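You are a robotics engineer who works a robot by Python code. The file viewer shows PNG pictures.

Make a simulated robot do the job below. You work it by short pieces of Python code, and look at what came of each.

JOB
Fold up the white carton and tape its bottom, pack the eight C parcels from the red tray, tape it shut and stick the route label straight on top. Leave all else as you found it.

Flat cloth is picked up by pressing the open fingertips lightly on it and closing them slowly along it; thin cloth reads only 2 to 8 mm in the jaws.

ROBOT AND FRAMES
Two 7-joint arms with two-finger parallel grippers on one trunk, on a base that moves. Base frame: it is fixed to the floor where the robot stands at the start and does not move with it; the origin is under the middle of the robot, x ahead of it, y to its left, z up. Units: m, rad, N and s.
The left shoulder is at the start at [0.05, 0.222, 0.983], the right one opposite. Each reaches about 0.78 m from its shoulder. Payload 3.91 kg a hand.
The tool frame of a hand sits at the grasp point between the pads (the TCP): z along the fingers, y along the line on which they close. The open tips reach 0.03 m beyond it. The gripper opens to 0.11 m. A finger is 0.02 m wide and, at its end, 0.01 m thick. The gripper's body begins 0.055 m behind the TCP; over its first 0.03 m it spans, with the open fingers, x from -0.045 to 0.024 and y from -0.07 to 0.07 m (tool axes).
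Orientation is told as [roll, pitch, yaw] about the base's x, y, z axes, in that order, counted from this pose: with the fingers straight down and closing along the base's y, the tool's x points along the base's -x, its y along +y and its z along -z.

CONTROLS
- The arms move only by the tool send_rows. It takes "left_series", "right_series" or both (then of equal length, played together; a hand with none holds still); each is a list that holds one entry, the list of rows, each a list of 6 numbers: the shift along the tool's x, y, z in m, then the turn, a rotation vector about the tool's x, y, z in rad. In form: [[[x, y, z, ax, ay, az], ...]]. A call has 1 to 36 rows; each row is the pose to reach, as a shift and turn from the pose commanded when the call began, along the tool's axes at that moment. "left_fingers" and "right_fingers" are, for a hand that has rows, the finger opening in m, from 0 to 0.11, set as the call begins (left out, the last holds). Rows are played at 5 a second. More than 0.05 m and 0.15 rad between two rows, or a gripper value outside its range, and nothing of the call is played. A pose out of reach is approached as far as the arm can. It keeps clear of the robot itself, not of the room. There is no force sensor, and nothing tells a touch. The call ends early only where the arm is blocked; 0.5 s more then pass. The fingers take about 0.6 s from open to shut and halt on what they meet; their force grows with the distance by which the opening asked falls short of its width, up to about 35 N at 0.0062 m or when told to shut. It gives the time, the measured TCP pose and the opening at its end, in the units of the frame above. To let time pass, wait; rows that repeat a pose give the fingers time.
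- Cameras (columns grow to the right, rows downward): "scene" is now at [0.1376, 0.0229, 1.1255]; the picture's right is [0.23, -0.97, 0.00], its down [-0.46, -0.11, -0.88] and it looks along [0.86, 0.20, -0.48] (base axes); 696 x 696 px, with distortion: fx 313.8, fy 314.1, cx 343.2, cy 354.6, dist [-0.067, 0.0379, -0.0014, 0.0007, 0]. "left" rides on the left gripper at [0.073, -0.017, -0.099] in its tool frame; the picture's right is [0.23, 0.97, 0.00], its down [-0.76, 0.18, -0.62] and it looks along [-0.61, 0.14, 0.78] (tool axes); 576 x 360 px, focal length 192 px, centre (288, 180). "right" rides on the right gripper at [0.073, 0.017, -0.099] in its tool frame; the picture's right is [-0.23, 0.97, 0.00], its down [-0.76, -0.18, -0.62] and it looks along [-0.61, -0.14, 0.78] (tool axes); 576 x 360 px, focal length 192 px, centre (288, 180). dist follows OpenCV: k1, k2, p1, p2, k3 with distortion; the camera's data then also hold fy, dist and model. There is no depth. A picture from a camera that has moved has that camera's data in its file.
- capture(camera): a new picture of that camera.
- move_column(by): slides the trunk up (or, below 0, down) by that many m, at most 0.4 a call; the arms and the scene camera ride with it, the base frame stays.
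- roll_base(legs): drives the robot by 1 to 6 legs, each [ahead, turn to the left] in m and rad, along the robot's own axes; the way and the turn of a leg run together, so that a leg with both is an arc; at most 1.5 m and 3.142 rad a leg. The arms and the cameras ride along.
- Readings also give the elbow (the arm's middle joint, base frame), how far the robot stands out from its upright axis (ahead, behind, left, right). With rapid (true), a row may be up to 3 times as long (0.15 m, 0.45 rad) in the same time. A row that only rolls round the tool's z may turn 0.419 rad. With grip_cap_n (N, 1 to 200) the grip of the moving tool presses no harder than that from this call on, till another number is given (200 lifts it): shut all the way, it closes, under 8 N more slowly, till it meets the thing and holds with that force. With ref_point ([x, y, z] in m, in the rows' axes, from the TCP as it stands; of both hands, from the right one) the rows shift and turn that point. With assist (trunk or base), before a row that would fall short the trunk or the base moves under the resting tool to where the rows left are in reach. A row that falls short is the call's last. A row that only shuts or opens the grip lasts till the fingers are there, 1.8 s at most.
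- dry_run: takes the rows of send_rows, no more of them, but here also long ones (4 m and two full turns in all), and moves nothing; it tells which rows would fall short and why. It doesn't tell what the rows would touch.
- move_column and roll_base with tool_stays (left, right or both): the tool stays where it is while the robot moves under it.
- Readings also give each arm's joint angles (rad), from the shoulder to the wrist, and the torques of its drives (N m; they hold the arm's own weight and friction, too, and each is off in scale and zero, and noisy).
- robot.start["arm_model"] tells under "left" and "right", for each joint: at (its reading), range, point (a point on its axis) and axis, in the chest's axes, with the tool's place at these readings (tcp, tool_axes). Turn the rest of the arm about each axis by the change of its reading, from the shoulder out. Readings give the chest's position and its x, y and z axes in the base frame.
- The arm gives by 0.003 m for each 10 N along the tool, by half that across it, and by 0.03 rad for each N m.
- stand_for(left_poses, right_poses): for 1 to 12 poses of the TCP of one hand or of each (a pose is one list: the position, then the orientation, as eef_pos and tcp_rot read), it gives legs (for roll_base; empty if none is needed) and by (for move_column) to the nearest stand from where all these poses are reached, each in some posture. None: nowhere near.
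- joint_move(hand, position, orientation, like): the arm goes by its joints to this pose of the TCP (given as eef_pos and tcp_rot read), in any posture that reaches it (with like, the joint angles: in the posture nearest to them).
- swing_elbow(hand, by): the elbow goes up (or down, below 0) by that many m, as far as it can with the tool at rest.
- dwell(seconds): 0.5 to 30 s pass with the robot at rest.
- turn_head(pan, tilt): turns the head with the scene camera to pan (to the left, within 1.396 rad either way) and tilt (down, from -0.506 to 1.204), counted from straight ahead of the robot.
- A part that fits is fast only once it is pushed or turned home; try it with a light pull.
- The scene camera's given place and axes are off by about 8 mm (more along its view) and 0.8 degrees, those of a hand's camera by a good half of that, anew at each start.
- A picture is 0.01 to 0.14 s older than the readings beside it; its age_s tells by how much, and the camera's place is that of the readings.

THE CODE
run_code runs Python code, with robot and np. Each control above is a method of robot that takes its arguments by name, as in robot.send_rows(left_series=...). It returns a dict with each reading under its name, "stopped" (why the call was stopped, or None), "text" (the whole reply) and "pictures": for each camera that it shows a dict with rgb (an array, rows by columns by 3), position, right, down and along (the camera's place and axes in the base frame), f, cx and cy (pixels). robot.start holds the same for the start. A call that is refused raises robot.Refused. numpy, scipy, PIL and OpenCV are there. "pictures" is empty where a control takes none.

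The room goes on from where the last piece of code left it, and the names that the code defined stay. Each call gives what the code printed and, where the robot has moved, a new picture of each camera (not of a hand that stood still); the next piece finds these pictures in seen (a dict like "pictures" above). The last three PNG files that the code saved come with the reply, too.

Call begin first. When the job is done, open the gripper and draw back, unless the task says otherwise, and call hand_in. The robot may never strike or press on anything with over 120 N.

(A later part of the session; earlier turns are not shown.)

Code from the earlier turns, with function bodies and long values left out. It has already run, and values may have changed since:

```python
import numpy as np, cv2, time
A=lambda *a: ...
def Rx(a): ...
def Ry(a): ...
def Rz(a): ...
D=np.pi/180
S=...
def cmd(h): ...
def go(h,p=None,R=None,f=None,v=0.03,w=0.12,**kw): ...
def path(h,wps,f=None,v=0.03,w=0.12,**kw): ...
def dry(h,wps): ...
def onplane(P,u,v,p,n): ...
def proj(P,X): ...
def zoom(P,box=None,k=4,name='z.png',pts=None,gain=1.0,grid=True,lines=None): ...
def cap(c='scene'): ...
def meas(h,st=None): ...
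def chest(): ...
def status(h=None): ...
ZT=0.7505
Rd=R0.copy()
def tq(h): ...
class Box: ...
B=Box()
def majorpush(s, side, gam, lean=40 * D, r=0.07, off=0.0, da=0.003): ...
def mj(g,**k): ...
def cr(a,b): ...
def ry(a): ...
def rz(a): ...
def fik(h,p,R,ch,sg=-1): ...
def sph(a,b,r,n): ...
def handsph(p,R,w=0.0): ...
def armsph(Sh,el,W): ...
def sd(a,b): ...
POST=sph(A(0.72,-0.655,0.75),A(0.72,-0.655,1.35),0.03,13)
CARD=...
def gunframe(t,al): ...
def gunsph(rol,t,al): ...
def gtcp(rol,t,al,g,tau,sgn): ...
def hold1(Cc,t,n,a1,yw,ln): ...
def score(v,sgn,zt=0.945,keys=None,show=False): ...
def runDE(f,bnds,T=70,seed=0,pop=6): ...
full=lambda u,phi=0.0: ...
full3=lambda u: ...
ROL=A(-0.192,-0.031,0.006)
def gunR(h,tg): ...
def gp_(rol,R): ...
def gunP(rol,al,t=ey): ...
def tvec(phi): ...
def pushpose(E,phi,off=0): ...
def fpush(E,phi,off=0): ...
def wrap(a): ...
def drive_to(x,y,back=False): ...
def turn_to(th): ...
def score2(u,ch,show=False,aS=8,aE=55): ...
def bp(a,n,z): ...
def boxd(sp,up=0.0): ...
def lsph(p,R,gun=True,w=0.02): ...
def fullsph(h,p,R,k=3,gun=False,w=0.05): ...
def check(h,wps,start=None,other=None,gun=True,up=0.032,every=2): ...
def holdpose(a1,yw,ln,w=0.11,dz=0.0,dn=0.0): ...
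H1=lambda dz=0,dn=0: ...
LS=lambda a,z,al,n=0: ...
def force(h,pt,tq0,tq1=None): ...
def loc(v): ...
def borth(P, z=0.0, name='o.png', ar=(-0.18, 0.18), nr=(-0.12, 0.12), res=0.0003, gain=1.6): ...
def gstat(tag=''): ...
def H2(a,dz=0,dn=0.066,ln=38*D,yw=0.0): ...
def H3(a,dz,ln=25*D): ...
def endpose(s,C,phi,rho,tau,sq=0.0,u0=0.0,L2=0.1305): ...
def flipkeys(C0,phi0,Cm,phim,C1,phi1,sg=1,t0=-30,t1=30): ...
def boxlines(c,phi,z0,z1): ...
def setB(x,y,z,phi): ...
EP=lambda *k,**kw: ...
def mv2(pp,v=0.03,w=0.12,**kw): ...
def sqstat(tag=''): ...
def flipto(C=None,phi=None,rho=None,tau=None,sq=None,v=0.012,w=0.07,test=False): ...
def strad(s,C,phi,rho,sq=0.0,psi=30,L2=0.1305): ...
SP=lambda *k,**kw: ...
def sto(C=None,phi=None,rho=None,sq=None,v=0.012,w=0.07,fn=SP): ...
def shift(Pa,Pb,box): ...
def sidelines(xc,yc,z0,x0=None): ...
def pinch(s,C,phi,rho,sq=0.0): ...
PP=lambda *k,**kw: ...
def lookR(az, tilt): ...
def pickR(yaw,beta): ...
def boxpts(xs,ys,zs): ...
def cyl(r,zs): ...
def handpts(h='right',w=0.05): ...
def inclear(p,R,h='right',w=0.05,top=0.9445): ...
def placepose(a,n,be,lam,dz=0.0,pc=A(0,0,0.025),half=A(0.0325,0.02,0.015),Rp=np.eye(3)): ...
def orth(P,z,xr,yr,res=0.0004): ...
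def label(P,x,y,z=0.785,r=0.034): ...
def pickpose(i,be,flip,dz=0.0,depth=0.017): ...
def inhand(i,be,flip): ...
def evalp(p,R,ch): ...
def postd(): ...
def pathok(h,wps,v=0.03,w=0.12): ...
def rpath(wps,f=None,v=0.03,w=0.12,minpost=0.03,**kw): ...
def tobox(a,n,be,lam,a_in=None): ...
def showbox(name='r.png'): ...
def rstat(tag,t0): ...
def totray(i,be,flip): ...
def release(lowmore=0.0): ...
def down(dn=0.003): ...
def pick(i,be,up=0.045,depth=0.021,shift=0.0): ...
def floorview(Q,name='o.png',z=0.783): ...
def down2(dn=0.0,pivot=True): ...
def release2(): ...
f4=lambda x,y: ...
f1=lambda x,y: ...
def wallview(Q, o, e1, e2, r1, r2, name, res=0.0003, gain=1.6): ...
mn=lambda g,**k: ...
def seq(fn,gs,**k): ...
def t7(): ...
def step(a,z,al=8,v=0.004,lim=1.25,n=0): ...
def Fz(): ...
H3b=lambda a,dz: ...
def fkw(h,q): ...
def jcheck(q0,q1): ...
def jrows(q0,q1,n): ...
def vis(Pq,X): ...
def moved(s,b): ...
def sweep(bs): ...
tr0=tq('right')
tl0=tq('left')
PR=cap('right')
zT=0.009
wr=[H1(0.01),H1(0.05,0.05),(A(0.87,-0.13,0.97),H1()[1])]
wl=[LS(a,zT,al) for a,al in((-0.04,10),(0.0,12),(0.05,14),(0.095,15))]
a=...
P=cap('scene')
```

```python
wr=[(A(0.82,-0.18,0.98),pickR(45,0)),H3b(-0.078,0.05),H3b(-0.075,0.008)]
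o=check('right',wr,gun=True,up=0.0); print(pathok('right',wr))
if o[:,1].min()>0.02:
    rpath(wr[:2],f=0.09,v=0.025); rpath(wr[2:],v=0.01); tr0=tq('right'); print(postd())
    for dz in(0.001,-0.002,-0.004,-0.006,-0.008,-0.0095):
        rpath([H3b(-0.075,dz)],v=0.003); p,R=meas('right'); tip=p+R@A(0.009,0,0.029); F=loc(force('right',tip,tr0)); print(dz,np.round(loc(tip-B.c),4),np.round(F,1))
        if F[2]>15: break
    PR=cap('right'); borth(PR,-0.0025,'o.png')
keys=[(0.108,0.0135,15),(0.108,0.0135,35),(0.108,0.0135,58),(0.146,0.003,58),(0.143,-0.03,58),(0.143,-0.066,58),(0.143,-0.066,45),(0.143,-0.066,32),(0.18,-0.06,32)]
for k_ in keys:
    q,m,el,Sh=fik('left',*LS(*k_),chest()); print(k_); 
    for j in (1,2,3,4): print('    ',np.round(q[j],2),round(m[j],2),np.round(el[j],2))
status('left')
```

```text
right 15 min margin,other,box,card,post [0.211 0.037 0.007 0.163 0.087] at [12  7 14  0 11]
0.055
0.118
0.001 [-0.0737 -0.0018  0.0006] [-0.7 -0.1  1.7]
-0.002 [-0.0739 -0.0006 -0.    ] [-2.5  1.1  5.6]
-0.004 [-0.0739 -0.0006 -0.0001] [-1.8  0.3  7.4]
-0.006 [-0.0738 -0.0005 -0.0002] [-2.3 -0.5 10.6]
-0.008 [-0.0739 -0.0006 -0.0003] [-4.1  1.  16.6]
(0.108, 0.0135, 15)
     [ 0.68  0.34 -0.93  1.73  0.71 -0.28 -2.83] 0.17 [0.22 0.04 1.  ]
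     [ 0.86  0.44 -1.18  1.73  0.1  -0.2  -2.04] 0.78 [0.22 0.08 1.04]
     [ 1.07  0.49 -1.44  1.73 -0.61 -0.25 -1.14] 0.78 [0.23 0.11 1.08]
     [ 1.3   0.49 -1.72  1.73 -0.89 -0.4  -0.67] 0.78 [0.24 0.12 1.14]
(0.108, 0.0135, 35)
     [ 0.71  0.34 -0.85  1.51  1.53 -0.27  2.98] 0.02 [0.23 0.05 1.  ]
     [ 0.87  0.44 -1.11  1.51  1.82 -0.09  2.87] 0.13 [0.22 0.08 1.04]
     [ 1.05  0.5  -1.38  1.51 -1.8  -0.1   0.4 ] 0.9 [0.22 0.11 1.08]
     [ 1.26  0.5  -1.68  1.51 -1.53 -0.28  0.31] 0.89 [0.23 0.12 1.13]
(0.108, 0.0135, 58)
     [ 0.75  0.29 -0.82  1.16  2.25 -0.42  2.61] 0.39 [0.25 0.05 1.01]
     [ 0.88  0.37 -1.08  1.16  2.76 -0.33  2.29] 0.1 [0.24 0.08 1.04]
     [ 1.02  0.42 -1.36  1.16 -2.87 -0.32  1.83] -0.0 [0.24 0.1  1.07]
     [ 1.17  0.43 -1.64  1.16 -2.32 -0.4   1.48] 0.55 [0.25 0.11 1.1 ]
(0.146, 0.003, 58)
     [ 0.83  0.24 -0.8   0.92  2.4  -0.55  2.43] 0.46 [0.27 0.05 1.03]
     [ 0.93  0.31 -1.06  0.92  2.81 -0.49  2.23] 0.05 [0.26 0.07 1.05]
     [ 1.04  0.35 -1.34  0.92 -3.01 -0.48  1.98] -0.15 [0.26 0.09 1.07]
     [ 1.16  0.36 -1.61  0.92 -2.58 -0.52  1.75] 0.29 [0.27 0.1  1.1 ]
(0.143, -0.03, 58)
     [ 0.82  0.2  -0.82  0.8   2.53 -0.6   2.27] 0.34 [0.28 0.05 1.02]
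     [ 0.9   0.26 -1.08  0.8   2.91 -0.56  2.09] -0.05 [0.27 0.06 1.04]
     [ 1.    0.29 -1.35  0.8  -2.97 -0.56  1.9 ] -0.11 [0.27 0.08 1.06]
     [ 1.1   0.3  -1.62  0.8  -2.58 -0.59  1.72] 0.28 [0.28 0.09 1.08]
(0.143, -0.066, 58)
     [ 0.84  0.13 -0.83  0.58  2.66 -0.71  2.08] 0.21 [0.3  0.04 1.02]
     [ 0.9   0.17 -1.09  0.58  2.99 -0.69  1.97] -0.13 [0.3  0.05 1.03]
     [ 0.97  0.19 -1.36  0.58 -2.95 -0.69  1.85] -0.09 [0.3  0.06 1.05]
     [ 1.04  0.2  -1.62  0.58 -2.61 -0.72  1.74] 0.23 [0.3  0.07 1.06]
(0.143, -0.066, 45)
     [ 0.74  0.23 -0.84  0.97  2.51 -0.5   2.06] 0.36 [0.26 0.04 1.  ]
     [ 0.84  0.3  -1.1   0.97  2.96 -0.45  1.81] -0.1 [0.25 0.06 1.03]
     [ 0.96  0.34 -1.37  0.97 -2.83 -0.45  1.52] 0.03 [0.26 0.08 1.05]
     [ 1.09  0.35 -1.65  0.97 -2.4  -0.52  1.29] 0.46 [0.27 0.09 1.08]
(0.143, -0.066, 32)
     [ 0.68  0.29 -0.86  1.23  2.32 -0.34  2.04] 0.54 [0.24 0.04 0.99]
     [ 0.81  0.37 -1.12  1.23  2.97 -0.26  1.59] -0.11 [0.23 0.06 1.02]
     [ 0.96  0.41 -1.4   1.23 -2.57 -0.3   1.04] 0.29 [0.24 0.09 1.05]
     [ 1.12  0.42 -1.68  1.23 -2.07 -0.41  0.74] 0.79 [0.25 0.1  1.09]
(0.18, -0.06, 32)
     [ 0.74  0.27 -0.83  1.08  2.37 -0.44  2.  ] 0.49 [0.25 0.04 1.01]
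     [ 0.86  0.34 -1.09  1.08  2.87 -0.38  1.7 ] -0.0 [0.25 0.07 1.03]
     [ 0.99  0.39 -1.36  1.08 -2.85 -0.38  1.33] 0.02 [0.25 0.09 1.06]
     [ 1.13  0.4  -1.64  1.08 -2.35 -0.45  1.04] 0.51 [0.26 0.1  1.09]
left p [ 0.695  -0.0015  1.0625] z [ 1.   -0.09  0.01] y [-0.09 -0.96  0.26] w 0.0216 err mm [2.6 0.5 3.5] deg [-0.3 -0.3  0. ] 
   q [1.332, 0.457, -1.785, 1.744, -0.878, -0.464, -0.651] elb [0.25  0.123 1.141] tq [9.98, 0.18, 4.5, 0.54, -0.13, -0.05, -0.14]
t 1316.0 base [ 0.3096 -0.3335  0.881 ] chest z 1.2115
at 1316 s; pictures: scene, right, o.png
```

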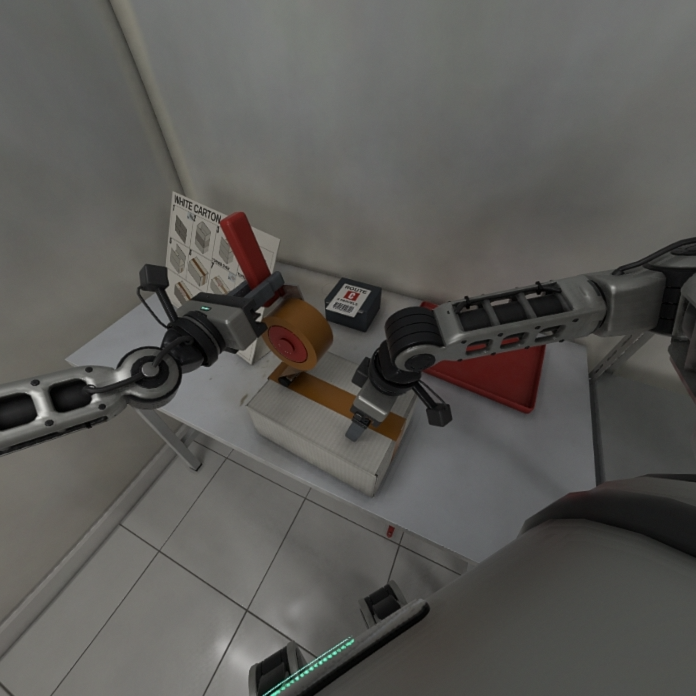

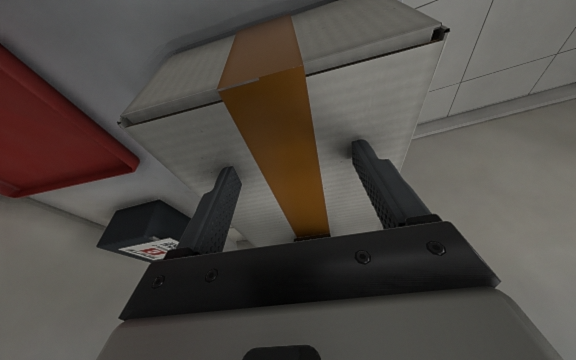

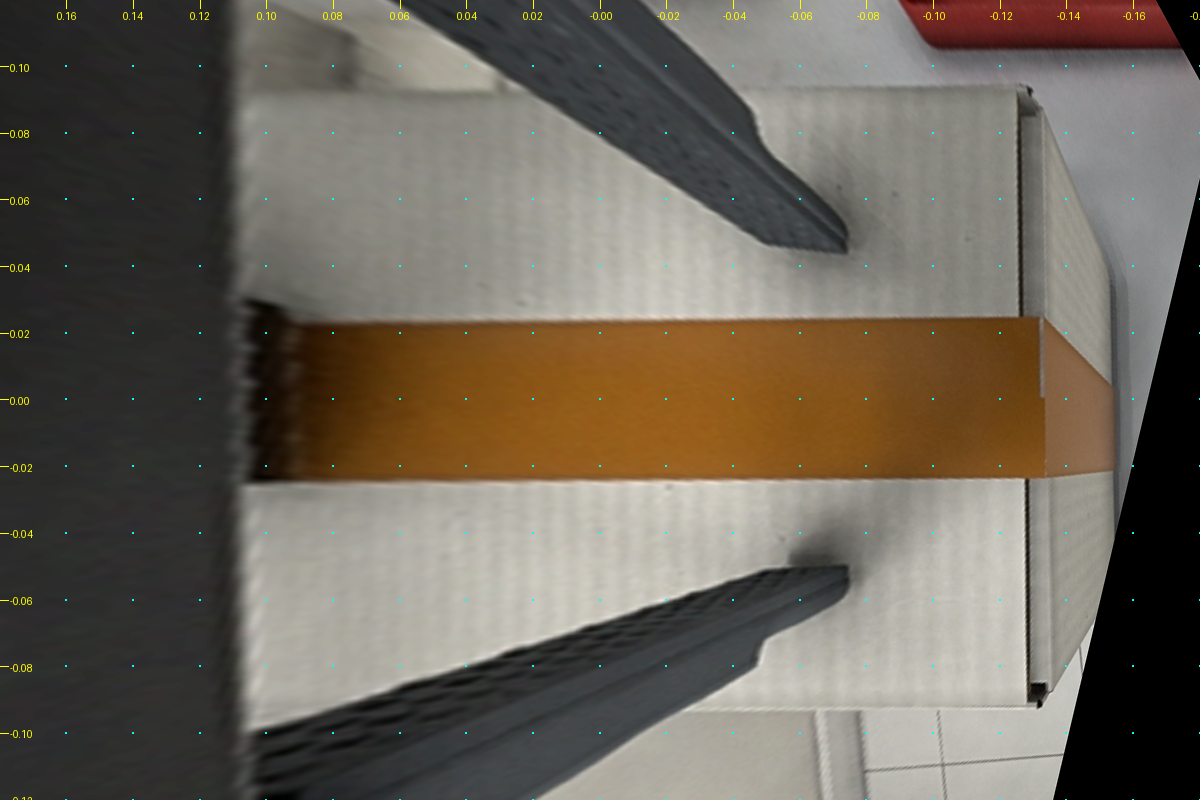

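```python
step(0.108,zT,15,v=0.005); step(0.108,0.0125,15,v=0.003)
for al in(25,35,45,52,58):
    go('left',*LS(0.108,0.0125,al),v=0.004,w=0.05); print(al,np.round(S.last['left_joint angles'],2)); gstat(al)
tl0=tq('left'); gstat('light')
step(0.109,0.009,58); step(0.111,0.0065,58); step(0.119,0.0062,58); step(0.127,0.0062,58)
P=cap('scene'); zoom(P,(160,260,400,480),4.2,'z.png',gain=1.4); status('left')
```

```text
0.1080 0.0090 15 rol [107.1   4.1  11.9] dev [-0.9  4.1  2.9] F [-3.  10.4  1.3] t7 -0.57 w 0.0216
0.1080 0.0125 15 rol [108.2   1.3  12.6] dev [0.2 1.3 0.1] F [-1.9 11.  -3.6] t7 -0.27 w 0.0216
25 [ 1.19  0.51 -1.59  1.62 -1.13 -0.25 -0.33]
25 rol [110.8  -0.1  12.8] dev [ 2.8 -0.1  0.3] F [-1.7  6.4 -1.8] t7 -0.27 w 0.0216
35 [ 0.81  0.41 -1.02  1.5  -1.4   0.15 -0.24]
35 rol [108.1  -0.7  11.9] dev [ 0.1 -0.7 -0.6] F [-0.7 -0.   4.2] t7 -0.70 w 0.0216
45 [ 0.73  0.32 -0.83  1.35 -1.22  0.33 -0.4 ]
45 rol [108.3   0.9  12.4] dev [ 0.3  0.9 -0.1] F [-0.1 -3.   4.7] t7 -0.84 w 0.0216
52 [ 0.71  0.28 -0.76  1.26 -1.14  0.4  -0.42]
52 rol [108.2  -1.5  11.9] dev [ 0.2 -1.5 -0.6] F [ 0.  -3.6  1. ] t7 -0.43 w 0.0216
58 [ 0.71  0.24 -0.7   1.14 -1.07  0.48 -0.46]
58 rol [110.5  -0.8  11.7] dev [ 2.5 -0.8 -0.8] F [ 1.  -4.3  0.5] t7 -0.23 w 0.0216
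light rol [110.5  -0.8  11.7] dev [ 2.5 -0.8 -0.8] F [ 0.  0. -0.] t7 0.00 w 0.0216
0.1090 0.0090 58 rol [107.7   0.9  11.7] dev [-1.3  0.9  2.7] F [ 1.1 -0.7  3.6] t7 -0.38 w 0.0216
0.1110 0.0065 58 rol [109.   -1.   11.4] dev [-2.  -1.   4.9] F [-0.  -0.3  6. ] t7 -0.94 w 0.0216
0.1190 0.0062 58 rol [115.5  -0.3  11.4] dev [-3.5 -0.3  5.2] F [-0.8 -0.9  6. ] t7 -1.04 w 0.0216
0.1270 0.0062 58 rol [122.4  -0.1  10.9] dev [-4.6 -0.1  4.7] F [-0.4 -0.9  5.6] t7 -0.92 w 0.0216
left p [0.7068 0.1552 0.9909] z [ 1.   -0.09  0.  ] y [-0.05 -0.5   0.86] w 0.0216 err mm [ 0.2 -0.8  0.2] deg [-1.7  0.1 -0.2] 
   q [0.738, 0.202, -0.654, 1.03, -1.023, 0.555, -0.517] elb [0.266 0.034 1.004] tq [12.95, -0.55, 3.03, 3.95, -0.47, -0.1, -0.91]
t 1330.7 base [ 0.3095 -0.3333  0.881 ] chest z 1.2122
at 1331 s; pictures: scene, left, z.png
```

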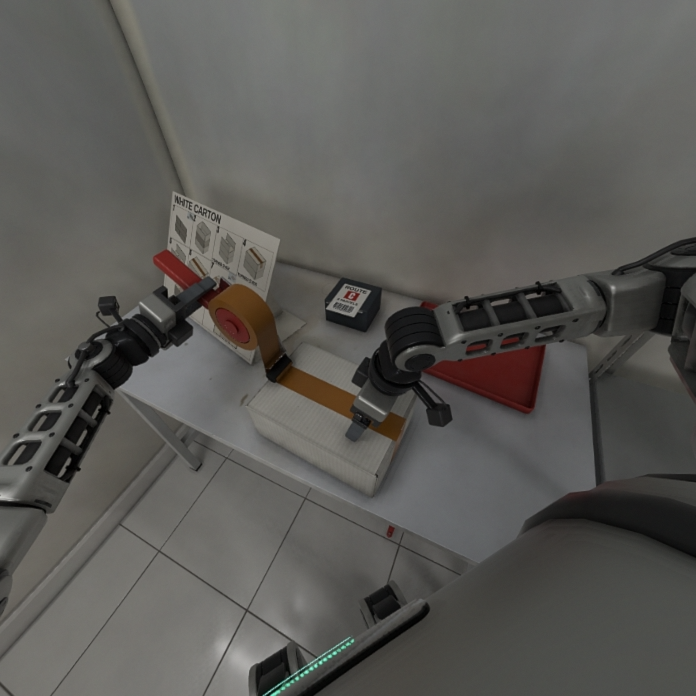

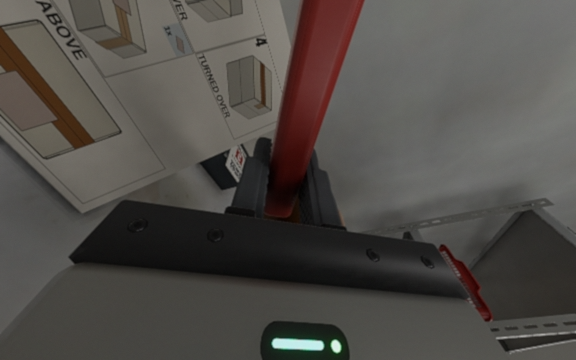

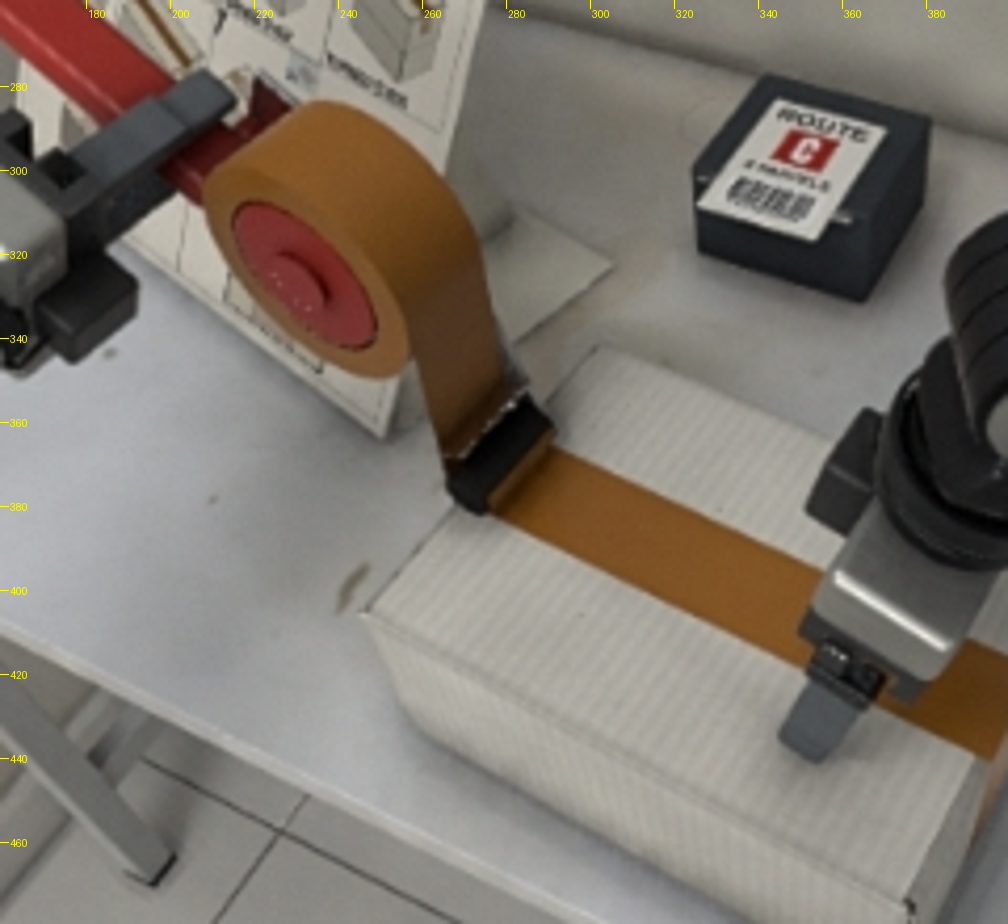

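```python
step(0.134,0.0062,58); step(0.140,0.0055,58); step(0.145,0.002,58); step(0.147,-0.005,58); step(0.146,-0.011,58)
for a in(0.145,0.1435,0.142,0.1405,0.139):
    step(a,-0.014,58,v=0.003)
    p,R=meas('left'); F=loc(force('left',p+R@ROL,tl0))
    if F[0]>4.5: break
aE=a; print(aE)
for z in(-0.020,-0.026,-0.032,-0.038): step(aE,z,58,v=0.003)
rstat('R',tr0); status('left')
```

```text
0.1340 0.0062 58 rol [130.   -0.2  10.7] dev [-4.  -0.2  4.5] F [-0.9 -1.   6.1] t7 -1.07 w 0.0216
0.1400 0.0055 58 rol [141.9   0.3   4.5] dev [ 1.9  0.3 -1. ] F [ 3.1 -0.4  3.1] t7 -0.07 w 0.0216
0.1450 0.0020 58 rol [148.1  -1.1  -2.9] dev [ 3.1 -1.1 -4.9] F [ 0.6  0.4 -2.9] t7 0.47 w 0.0216
0.1470 -0.0050 58 rol [148.1  -0.9  -7.4] dev [ 1.1 -0.9 -2.4] F [ 1.8 -0.2 -2.3] t7 0.54 w 0.0216
0.1460 -0.0110 58 rol [147.9  -0.  -12.8] dev [ 1.9 -0.  -1.8] F [ 3.5 -0.7 -1.9] t7 0.68 w 0.0216
0.1450 -0.0140 58 rol [147.1  -0.2 -16.6] dev [ 2.1 -0.2 -2.6] F [ 4.6 -0.7 -1.9] t7 0.83 w 0.0216
0.145
0.1450 -0.0200 58 rol [147.4  -1.4 -22.7] dev [ 2.4 -1.4 -2.7] F [ 4.1 -0.9 -1.7] t7 0.72 w 0.0216
0.1450 -0.0260 58 rol [147.   -1.3 -29. ] dev [ 2.  -1.3 -3. ] F [ 3.9 -0.5 -1.9] t7 0.73 w 0.0216
0.1450 -0.0320 58 rol [146.6   0.5 -35.1] dev [ 1.6  0.5 -3.1] F [ 4.5 -0.8 -1.8] t7 0.78 w 0.0216
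0.1450 -0.0380 58 rol [147.8  -0.7 -41.7] dev [ 2.8 -0.7 -3.7] F [ 4.4 -1.3 -1.3] t7 0.70 w 0.0216
R p [-0.072  -0.0006  0.8865] F [-4.5  0.8 15.8] dev [ 1.2 -0.6  7.7]
left p [0.7076 0.1758 0.9439] z [ 1.   -0.09 -0.  ] y [-0.05 -0.53  0.84] w 0.0216 err mm [-0.6  1.9 -2.6] deg [0.4 0.  0.1] 
   q [0.761, 0.099, -0.534, 0.738, -0.951, 0.709, -0.813] elb [0.291 0.024 1.007] tq [15.1, -4.08, 3.06, 6.75, 1.64, 1.06, 0.71]
t 1339.0 base [ 0.3095 -0.3333  0.881 ] chest z 1.2115
at 1339 s; pictures: scene, left
```

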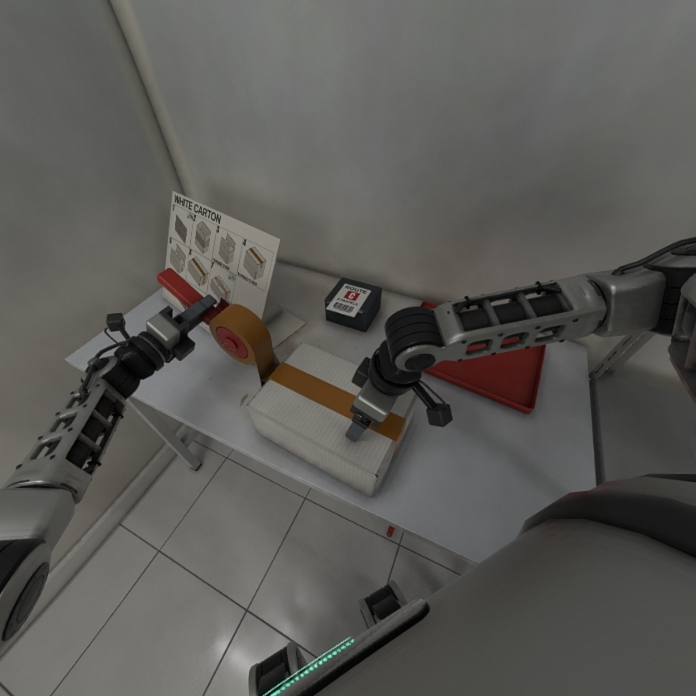

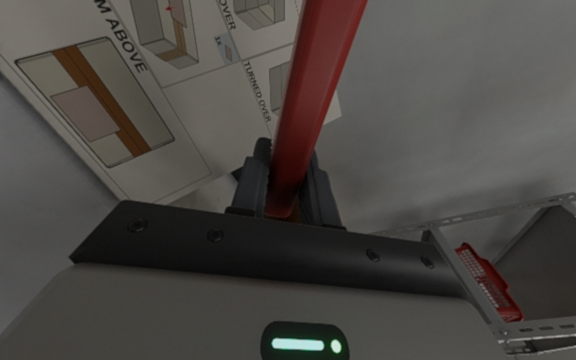

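```python
aE=0.1428
for z in(-0.039,-0.045,-0.051,-0.057,-0.061,-0.064): step(aE,z,58,v=0.003,lim=1.5)
rstat('R',tr0); status('left')
P=cap('scene'); zoom(P,(160,260,400,480),4.2,'z.png',gain=1.4,lines=boxlines(B.c,B.phi,ZT,0.854))
```

```text
0.1428 -0.0390 58 rol [146.2   0.4 -42.1] dev [ 3.4  0.4 -3.1] F [ 5.9 -2.3 -0.4] t7 0.78 w 0.0216
0.1428 -0.0450 58 rol [146.4   0.5 -50. ] dev [ 3.6  0.5 -5. ] F [ 5.7 -1.2 -1.4] t7 0.88 w 0.0216
0.1428 -0.0510 58 rol [148.6  -0.4 -54.1] dev [ 5.8 -0.4 -3.1] F [ 6.2 -1.2 -1.5] t7 0.97 w 0.0216
0.1428 -0.0570 58 rol [147.   -1.4 -62.6] dev [ 4.2 -1.4 -5.6] F [ 5.6 -0.5 -2. ] t7 0.98 w 0.0216
0.1428 -0.0610 58 rol [147.6   0.3 -64.5] dev [ 4.8  0.3 -3.5] F [ 7.1 -1.8 -0.4] t7 0.93 w 0.0216
0.1428 -0.0640 58 rol [146.6  -0.4 -67.6] dev [ 3.8 -0.4 -3.6] F [ 6.3 -1.3 -1.3] t7 0.93 w 0.0216
R p [-0.072  -0.0006  0.8865] F [-4.7  0.8 15.7] dev [ 1.2 -0.6  7.7]
left p [0.7075 0.1732 0.9196] z [ 1.   -0.09 -0.  ] y [-0.04 -0.54  0.84] w 0.0216 err mm [-0.5  1.4 -0.9] deg [1.1 0.1 0.3] 
   q [0.771, 0.051, -0.489, 0.597, -0.918, 0.77, -0.949] elb [0.304 0.02  1.011] tq [14.58, -5.16, 2.34, 6.53, 1.68, 1.62, 0.94]
t 1342.7 base [ 0.3095 -0.3333  0.881 ] chest z 1.2115
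at 1343 s; pictures: scene, left, z.png
```

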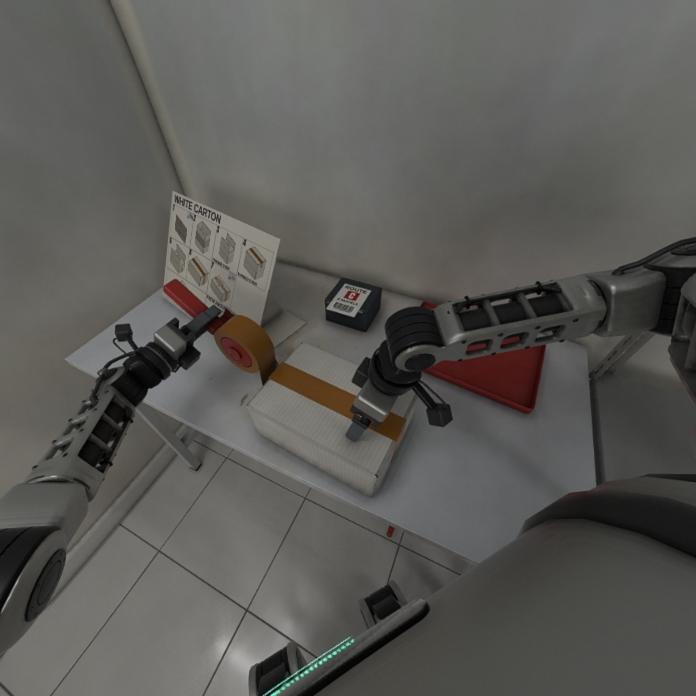

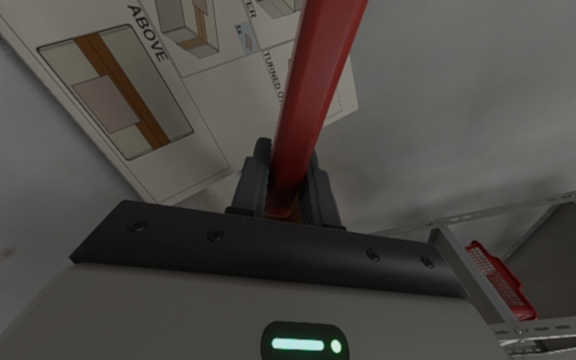

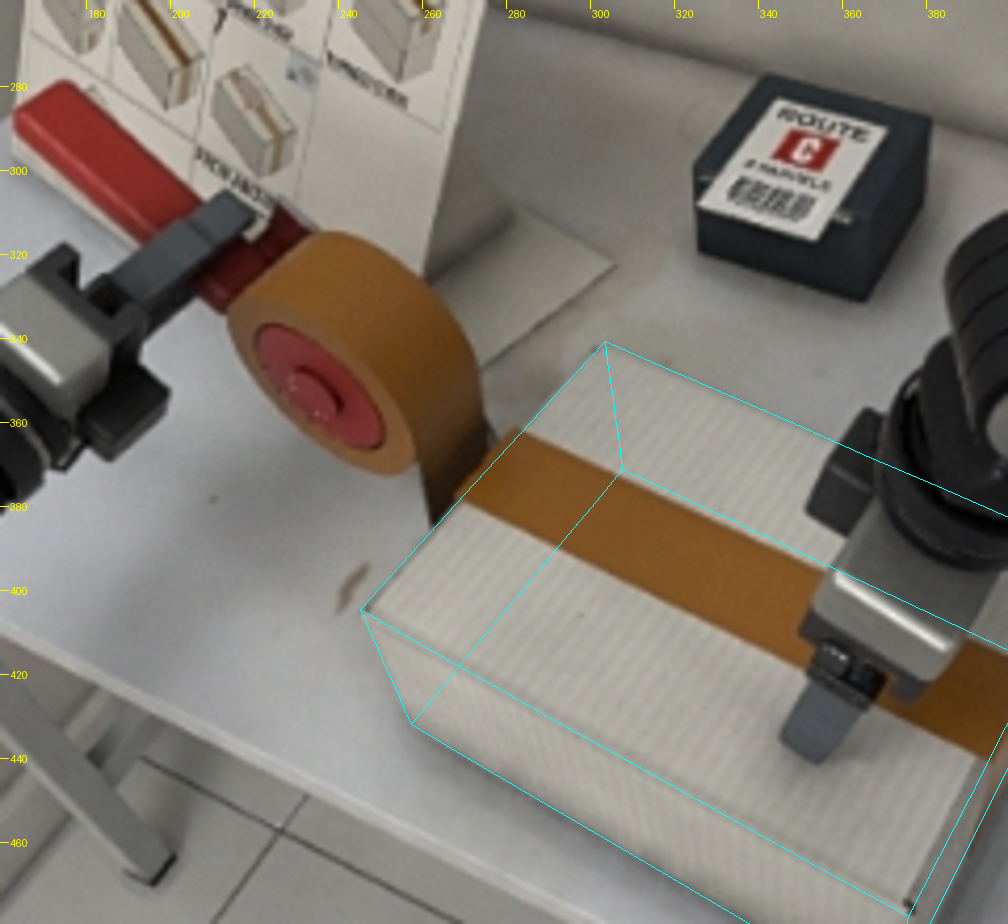

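```python
for al in(52,47,44,42,40,38,36,34,32.5):
    go('left',*LS(aE+0.0005,-0.064,al),v=0.004,w=0.04); gstat(al)
    if abs(t7())>1.7: break
P1=cap('scene'); zoom(P1,(160,260,400,480),4.2,'z0.png',gain=1.4)
go('left',*LS(0.155,-0.064,al),v=0.004); gstat('off'); go('left',*LS(0.175,-0.064,al),v=0.005); gstat('off')
P=cap('scene'); zoom(P,(160,260,400,480),4.2,'z.png',gain=1.4); status('left')
```

```text
52 rol [146.3  -1.8 -69.4] dev [ 3.  -1.8 -5.4] F [ 4.1 -2.2 -1.4] t7 0.72 w 0.0216
47 rol [145.9   0.4 -68.3] dev [ 2.6  0.4 -4.3] F [ 4.6 -1.7 -1.4] t7 0.84 w 0.0216
44 rol [145.5   0.2 -68.4] dev [ 2.2  0.2 -4.4] F [ 5.  -1.7 -1.3] t7 0.91 w 0.0216
42 rol [147.8  -0.  -66.6] dev [ 4.5 -0.  -2.6] F [ 6.8 -2.3  1.3] t7 0.93 w 0.0216
40 rol [149.6   0.1 -66.4] dev [ 6.3  0.1 -2.4] F [ 7.4 -2.5  3.3] t7 0.82 w 0.0216
38 rol [152.1   0.2 -65.8] dev [ 8.8  0.2 -1.8] F [ 9.5 -3.3  5. ] t7 1.10 w 0.0216
36 rol [153.2  -1.  -64.8] dev [ 9.9 -1.  -0.8] F [ 9.8 -3.9  6.7] t7 1.07 w 0.0217
34 rol [153.3   0.4 -63.5] dev [10.   0.4  0.5] F [10.  -3.5  7.5] t7 1.09 w 0.0222
32.5 rol [155.5  -0.3 -61.8] dev [12.2 -0.3  2.2] F [10.8 -2.6  8.8] t7 1.26 w 0.0224
off rol [155.4   0.2 -64.4] dev [ 0.4  0.2 -0.4] F [ 2.9 -3.1  2. ] t7 0.34 w 0.0221
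off rol [172.8   0.5 -66. ] dev [-2.2  0.5 -2. ] F [ 1.1 -1.8 -1.8] t7 0.34 w 0.0218
left p [0.7051 0.1331 0.9688] z [ 1.   -0.09  0.  ] y [-0.08 -0.84  0.54] w 0.0218 err mm [ 0.4 -1.6 -2.3] deg [-0.2  0.  -0.1] 
   q [0.651, 0.166, -0.602, 1.07, -1.1, 0.548, -1.002] elb [0.26  0.016 0.986] tq [15.28, -2.37, 4.18, 7.31, 1.23, -0.07, 0.35]
t 1353.3 base [ 0.3095 -0.3333  0.881 ] chest z 1.2115
at 1353 s; pictures: scene, left, z0.png, z.png
```

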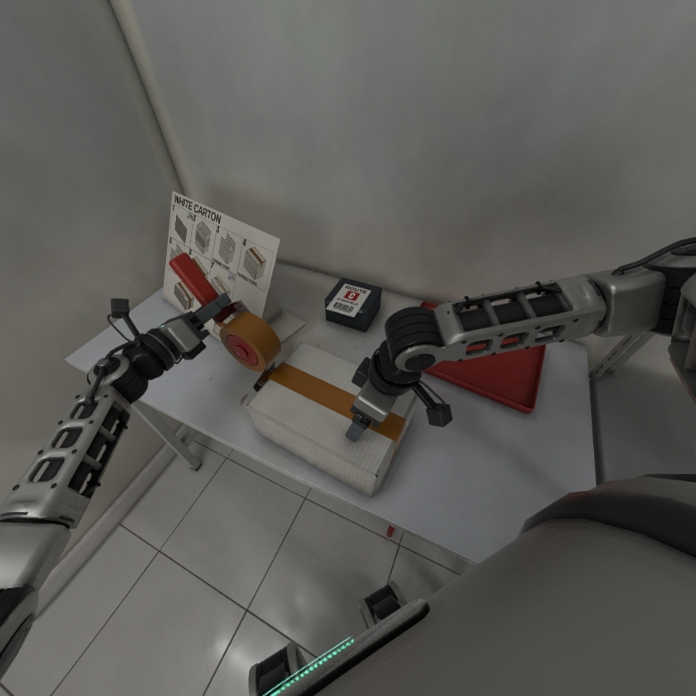

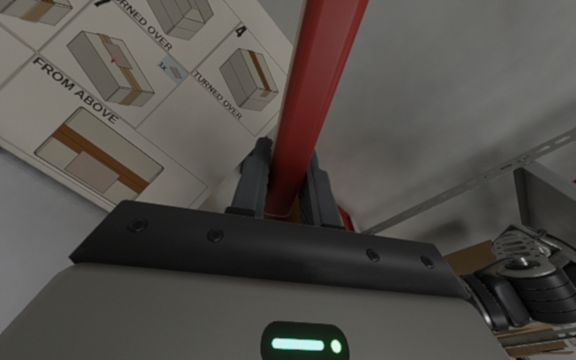

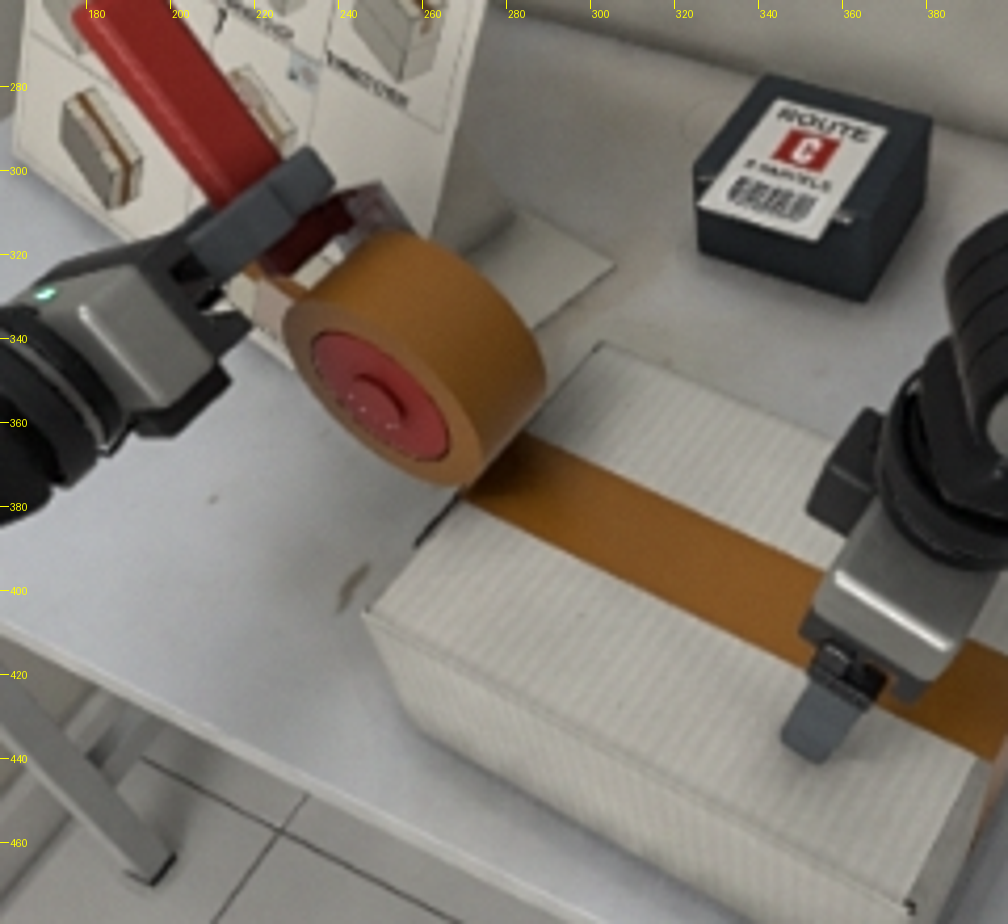

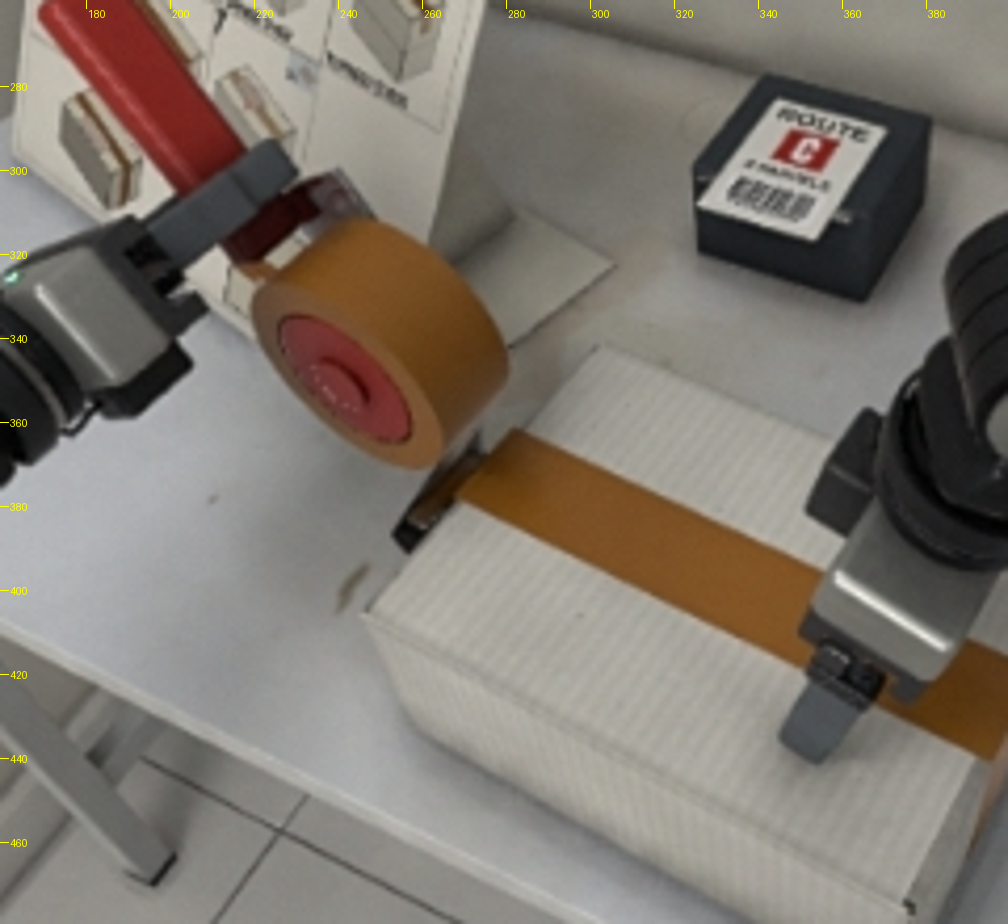

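```python
wl=[LS(0.205,-0.05,32.5,n=-0.01)]; check('left',wl,gun=True,up=0.0)
path('left',wl,v=0.006); gstat('away')
P=cap('scene'); zoom(P,(200,310,320,420),8,'z.png',gain=1.4)
rpath([H3b(-0.075,0.004)],v=0.004); rpath([H3b(-0.07,0.06)],v=0.015)
status()
```

```text
left 2 min margin,other,box,card,post [-0.12   0.186  0.034  0.056  0.648] at [1 0 0 0 0]
away rol [203.4 -11.1 -53.2] dev [-1.6 -1.1 -3.2] F [ 0.5 -0.6 -2.6] t7 0.27 w 0.0218
left p [0.6978 0.1656 0.9821] z [ 1.   -0.09 -0.  ] y [-0.08 -0.84  0.53] w 0.0218 err mm [ 0.4  0.1 -3. ] deg [ 0.2  0.1 -0.1] 
   q [0.707, 0.195, -0.581, 1.021, -1.08, 0.606, -0.995] elb [0.26  0.032 1.   ] tq [15.61, -1.57, 4.59, 6.69, 1.34, -0.05, 0.33]
right p [ 0.6797 -0.185   0.9468] z [ 0.02  0.24 -0.97] y [-1.    0.09 -0.  ] w 0.0902 err mm [-2.2 -0.2 -0. ] deg [-0.1 -0.1  0.1] 
   q [1.213, 1.091, -1.497, 2.295, 1.141, -1.3, 0.63] elb [ 0.798 -0.488  1.161] tq [11.26, 1.52, 3.33, 0.98, -0.19, 0.29, 0.09]
t 1357.3 base [ 0.3095 -0.3334  0.881 ] chest z 1.2106
at 1357 s; pictures: scene, right, left, z.png
```

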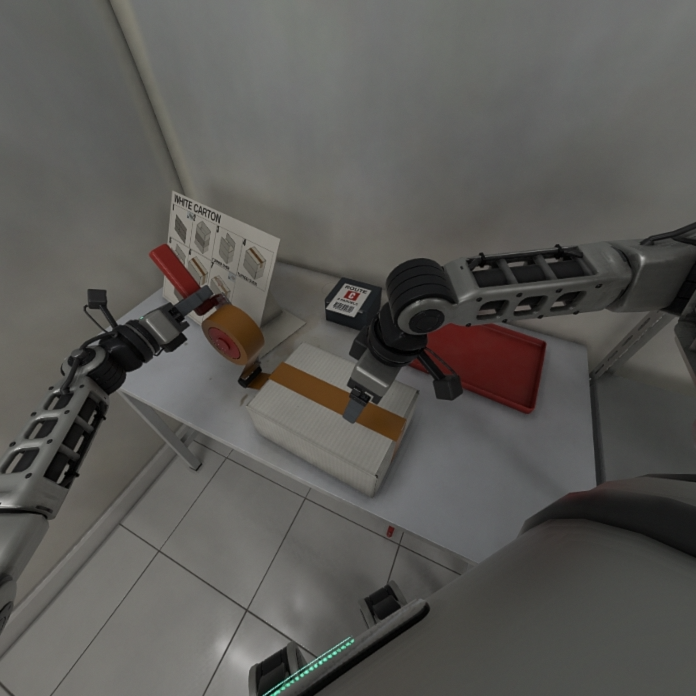

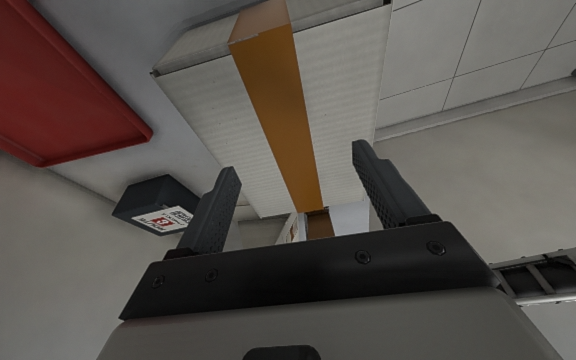

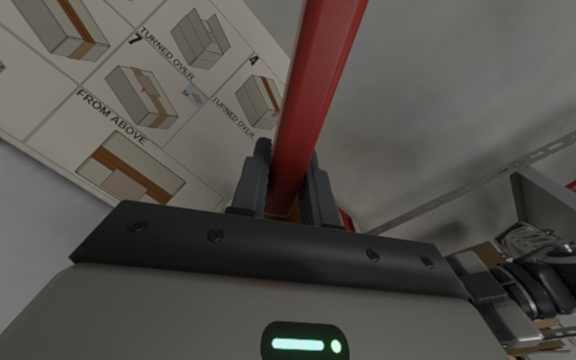

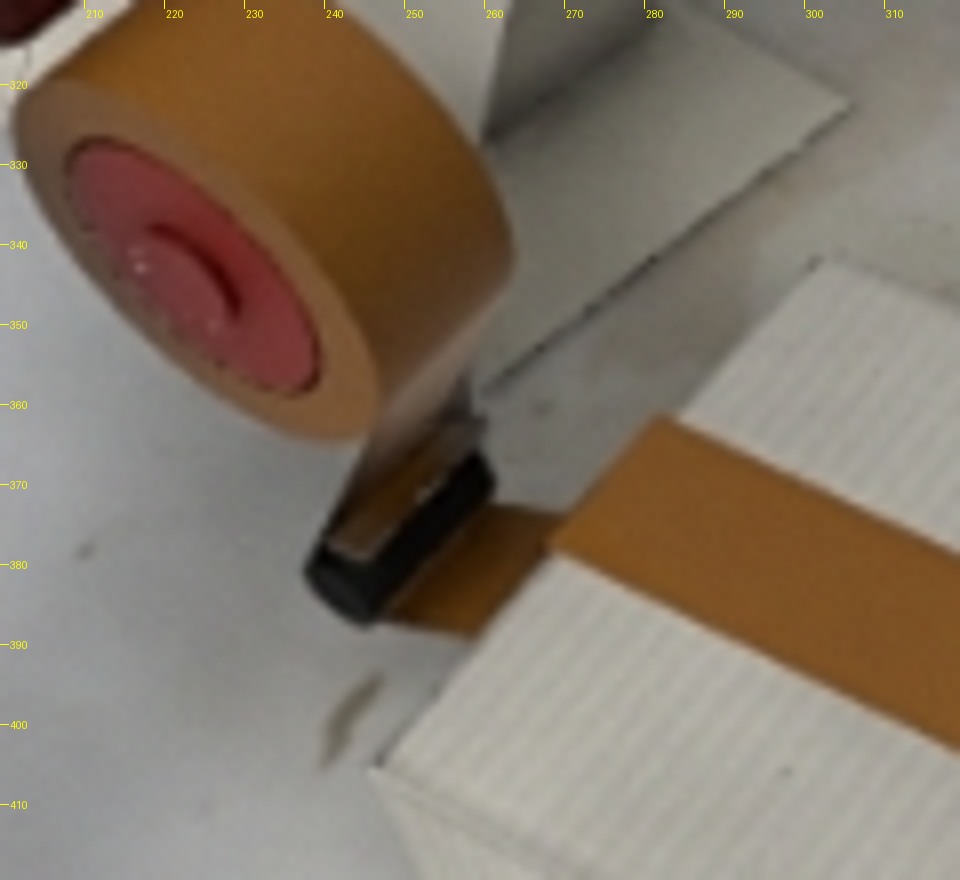

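```python
Pspan=P
for uv,nn in [((247.5,387),-0.035),((259,389),-0.029),((261,372),0.013),((269.5,374),0.018),((243,382),-0.036),((245,379.5),-0.036),((268,378),-0.024),((282,361),0.024)]:
    X=onplane(Pspan,uv[0],uv[1],bp(0,nn,0),B.n); print(uv,np.round(loc(X-B.c),4))
print(np.round(loc(np.array(Pspan['position'])-B.c),3))
# candidate look poses for the right camera
tgt=bp(0.15,0,-0.05)
so=fullsph('left',*cmd('left'),k=1,gun=True,w=0.02)[0]
res=[]
rng=np.random.default_rng(0)
for k in range(6000):
    p=bp(rng.uniform(0.02,0.2),rng.uniform(0.03,0.22),rng.uniform(0.0,0.2)); yaw=rng.uniform(-110,200); R=Rz(yaw*D)@Ry(rng.uniform(-40,40)*D)@Rx(rng.uniform(-40,40)*D)@Rd
    c=p+R@A(0.073,0.017,-0.099); lc=loc(c-B.c)
    if lc[0]<0.15 or lc[1]<0.10: continue
    d=R.T@(tgt-c); u=288+192*(d@A(-0.23,0.97,0))/(d@A(-0.61,-0.14,0.78)); v_=180+192*(d@A(-0.76,-0.18,-0.62))/(d@A(-0.61,-0.14,0.78))
    if d@A(-0.61,-0.14,0.78)<0.05 or not(40<u<536 and 20<v_<140): continue
    s_,m,q=fullsph('right',p,R,k=4,w=0.0)
    cl=min(sd(s_,so),sd(s_,CARD),boxd(s_,0),sd(s_,POST))
    if m>0.15 and cl>0.025: res.append((np.linalg.norm(d),cl,m,yaw,lc,u,v_,p,R,q))
res.sort(key=lambda r:r[0])
for r in res[:8]: print(np.round(r[:4],3),np.round(r[4],3),round(r[5]),round(r[6]),np.round(r[9],2))
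```

```text
(247.5, 387) [ 0.1934 -0.035  -0.0611]
(259, 389) [ 0.1655 -0.029  -0.0557]
(261, 372) [ 0.1975  0.013  -0.0652]
(269.5, 374) [ 0.1775  0.018  -0.065 ]
(243, 382) [ 0.2007 -0.036  -0.0472]
(245, 379.5) [ 0.1902 -0.036  -0.0315]
(268, 378) [ 0.133  -0.024  -0.0023]
(282, 361) [ 0.1359  0.024  -0.0026]
[-0.175 -0.266  0.476]
[  0.243   0.04    0.622 -51.549] [0.18  0.128 0.154] 75 99 [ 1.28  0.51 -1.56  0.97  1.47 -0.85  2.29]
[  0.245   0.033   0.439 -71.695] [0.175 0.14  0.15 ] 157 101 [ 1.3   0.52 -1.56  0.99  1.59 -1.09  2.56]
[  0.248   0.038   0.574 -58.661] [0.187 0.117 0.165] 137 80 [ 1.35  0.48 -1.57  0.99  1.49 -1.12  2.43]
[  0.248   0.034   0.544 -58.92 ] [0.178 0.101 0.175] 187 115 [ 1.33  0.54 -1.57  1.11  1.58 -1.    2.46]
[  0.264   0.039   0.601 -65.96 ] [0.154 0.137 0.175] 200 72 [ 1.34  0.6  -1.55  1.06  1.74 -1.16  2.4 ]
[  0.265   0.055   0.331 -47.689] [0.155 0.163 0.159] 166 116 [ 1.23  0.48 -1.52  0.68  2.18 -0.96  1.65]
[  0.267   0.048   0.331 -71.581] [0.157 0.15  0.171] 280 34 [ 1.35  0.44 -1.55  0.68  2.03 -1.59  2.26]
[  0.282   0.06    0.631 -49.321] [0.159 0.132 0.199] 202 132 [ 1.31  0.58 -1.54  0.98  2.   -0.93  1.95]
at 1357 s; pictures: none, as the robot has not moved
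```

```python
r=res[2]; pv,Rv0=r[7],r[8]; print(np.round(pv,3),np.round(Rv0,2))
wr=[(A(0.76,-0.17,1.02),pickR(45,0)),(A(0.80,-0.10,1.02),pickR(-20,0)),(pv,Rv0)]
o=check('right',wr,gun=True,up=0.0); print(pathok('right',wr))
if o[:,1:4].min()>0.02:
    rpath(wr[:2],f=0.0,v=0.025,w=0.1); rpath(wr[2:],v=0.02,w=0.1)
    PR=cap('right'); u,v_=proj(PR,tgt)[0]; zoom(PR,(max(0,u-90),max(0,v_-80),u+90,v_+80),6,'r.png',gain=1.7)
status('right')
```

```text
[0.846 0.014 0.909] [[-0.51  0.86  0.02]
 [ 0.84  0.49  0.25]
 [ 0.21  0.14 -0.97]]
right 24 min margin,other,box,card,post [0.251 0.064 0.012 0.038 0.096] at [ 0 23 23 23  0]
0.086
right p [ 0.6797 -0.185   0.9468] z [ 0.02  0.24 -0.97] y [-1.    0.09 -0.  ] w 0.0902 err mm [-2.2 -0.2 -0. ] deg [-0.1 -0.1  0.1] 
   q [1.213, 1.091, -1.497, 2.295, 1.141, -1.3, 0.63] elb [ 0.798 -0.488  1.161] tq [11.26, 1.52, 3.33, 0.98, -0.19, 0.29, 0.09]
t 1357.3 base [ 0.3095 -0.3334  0.881 ] chest z 1.2106
at 1357 s; pictures: none, as the robot has not moved
```

```python
pv2=pv+A(0,-0.003,0.017)
wr=[(A(0.76,-0.17,1.02),pickR(45,0)),(A(0.80,-0.10,1.02),pickR(-20,0)),(pv2,Rv0)]
o=check('right',wr,gun=True,up=0.0); print(pathok('right',wr))
if o[:,1:4].min()>0.02:
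    rpath(wr[:2],f=0.0,v=0.025,w=0.1); rpath(wr[2:],v=0.02,w=0.1)
    PR=cap('right'); u,v_=proj(PR,tgt)[0]; zoom(PR,(max(0,u-90),max(0,v_-80),u+90,v_+80),6,'r.png',gain=1.7)
status('right')
```

```text
right 24 min margin,other,box,card,post [0.251 0.076 0.029 0.042 0.096] at [ 0 23 23 23  0]
0.086
right p [0.8447 0.0105 0.9235] z [ 0.02  0.25 -0.97] y [0.86 0.49 0.15] w 0.0004 err mm [-1.2 -0.7 -2. ] deg [ 0.  -0.1 -0.2] 
   q [1.255, 0.485, -1.328, 1.023, 1.311, -1.248, 2.431] elb [ 0.769 -0.313  1.134] tq [20.06, 1.23, 3.28, 1.2, -0.12, 0.51, 0.09]
t 1363.7 base [ 0.3095 -0.3333  0.881 ] chest z 1.2132
at 1364 s; pictures: scene, right, r.png
```

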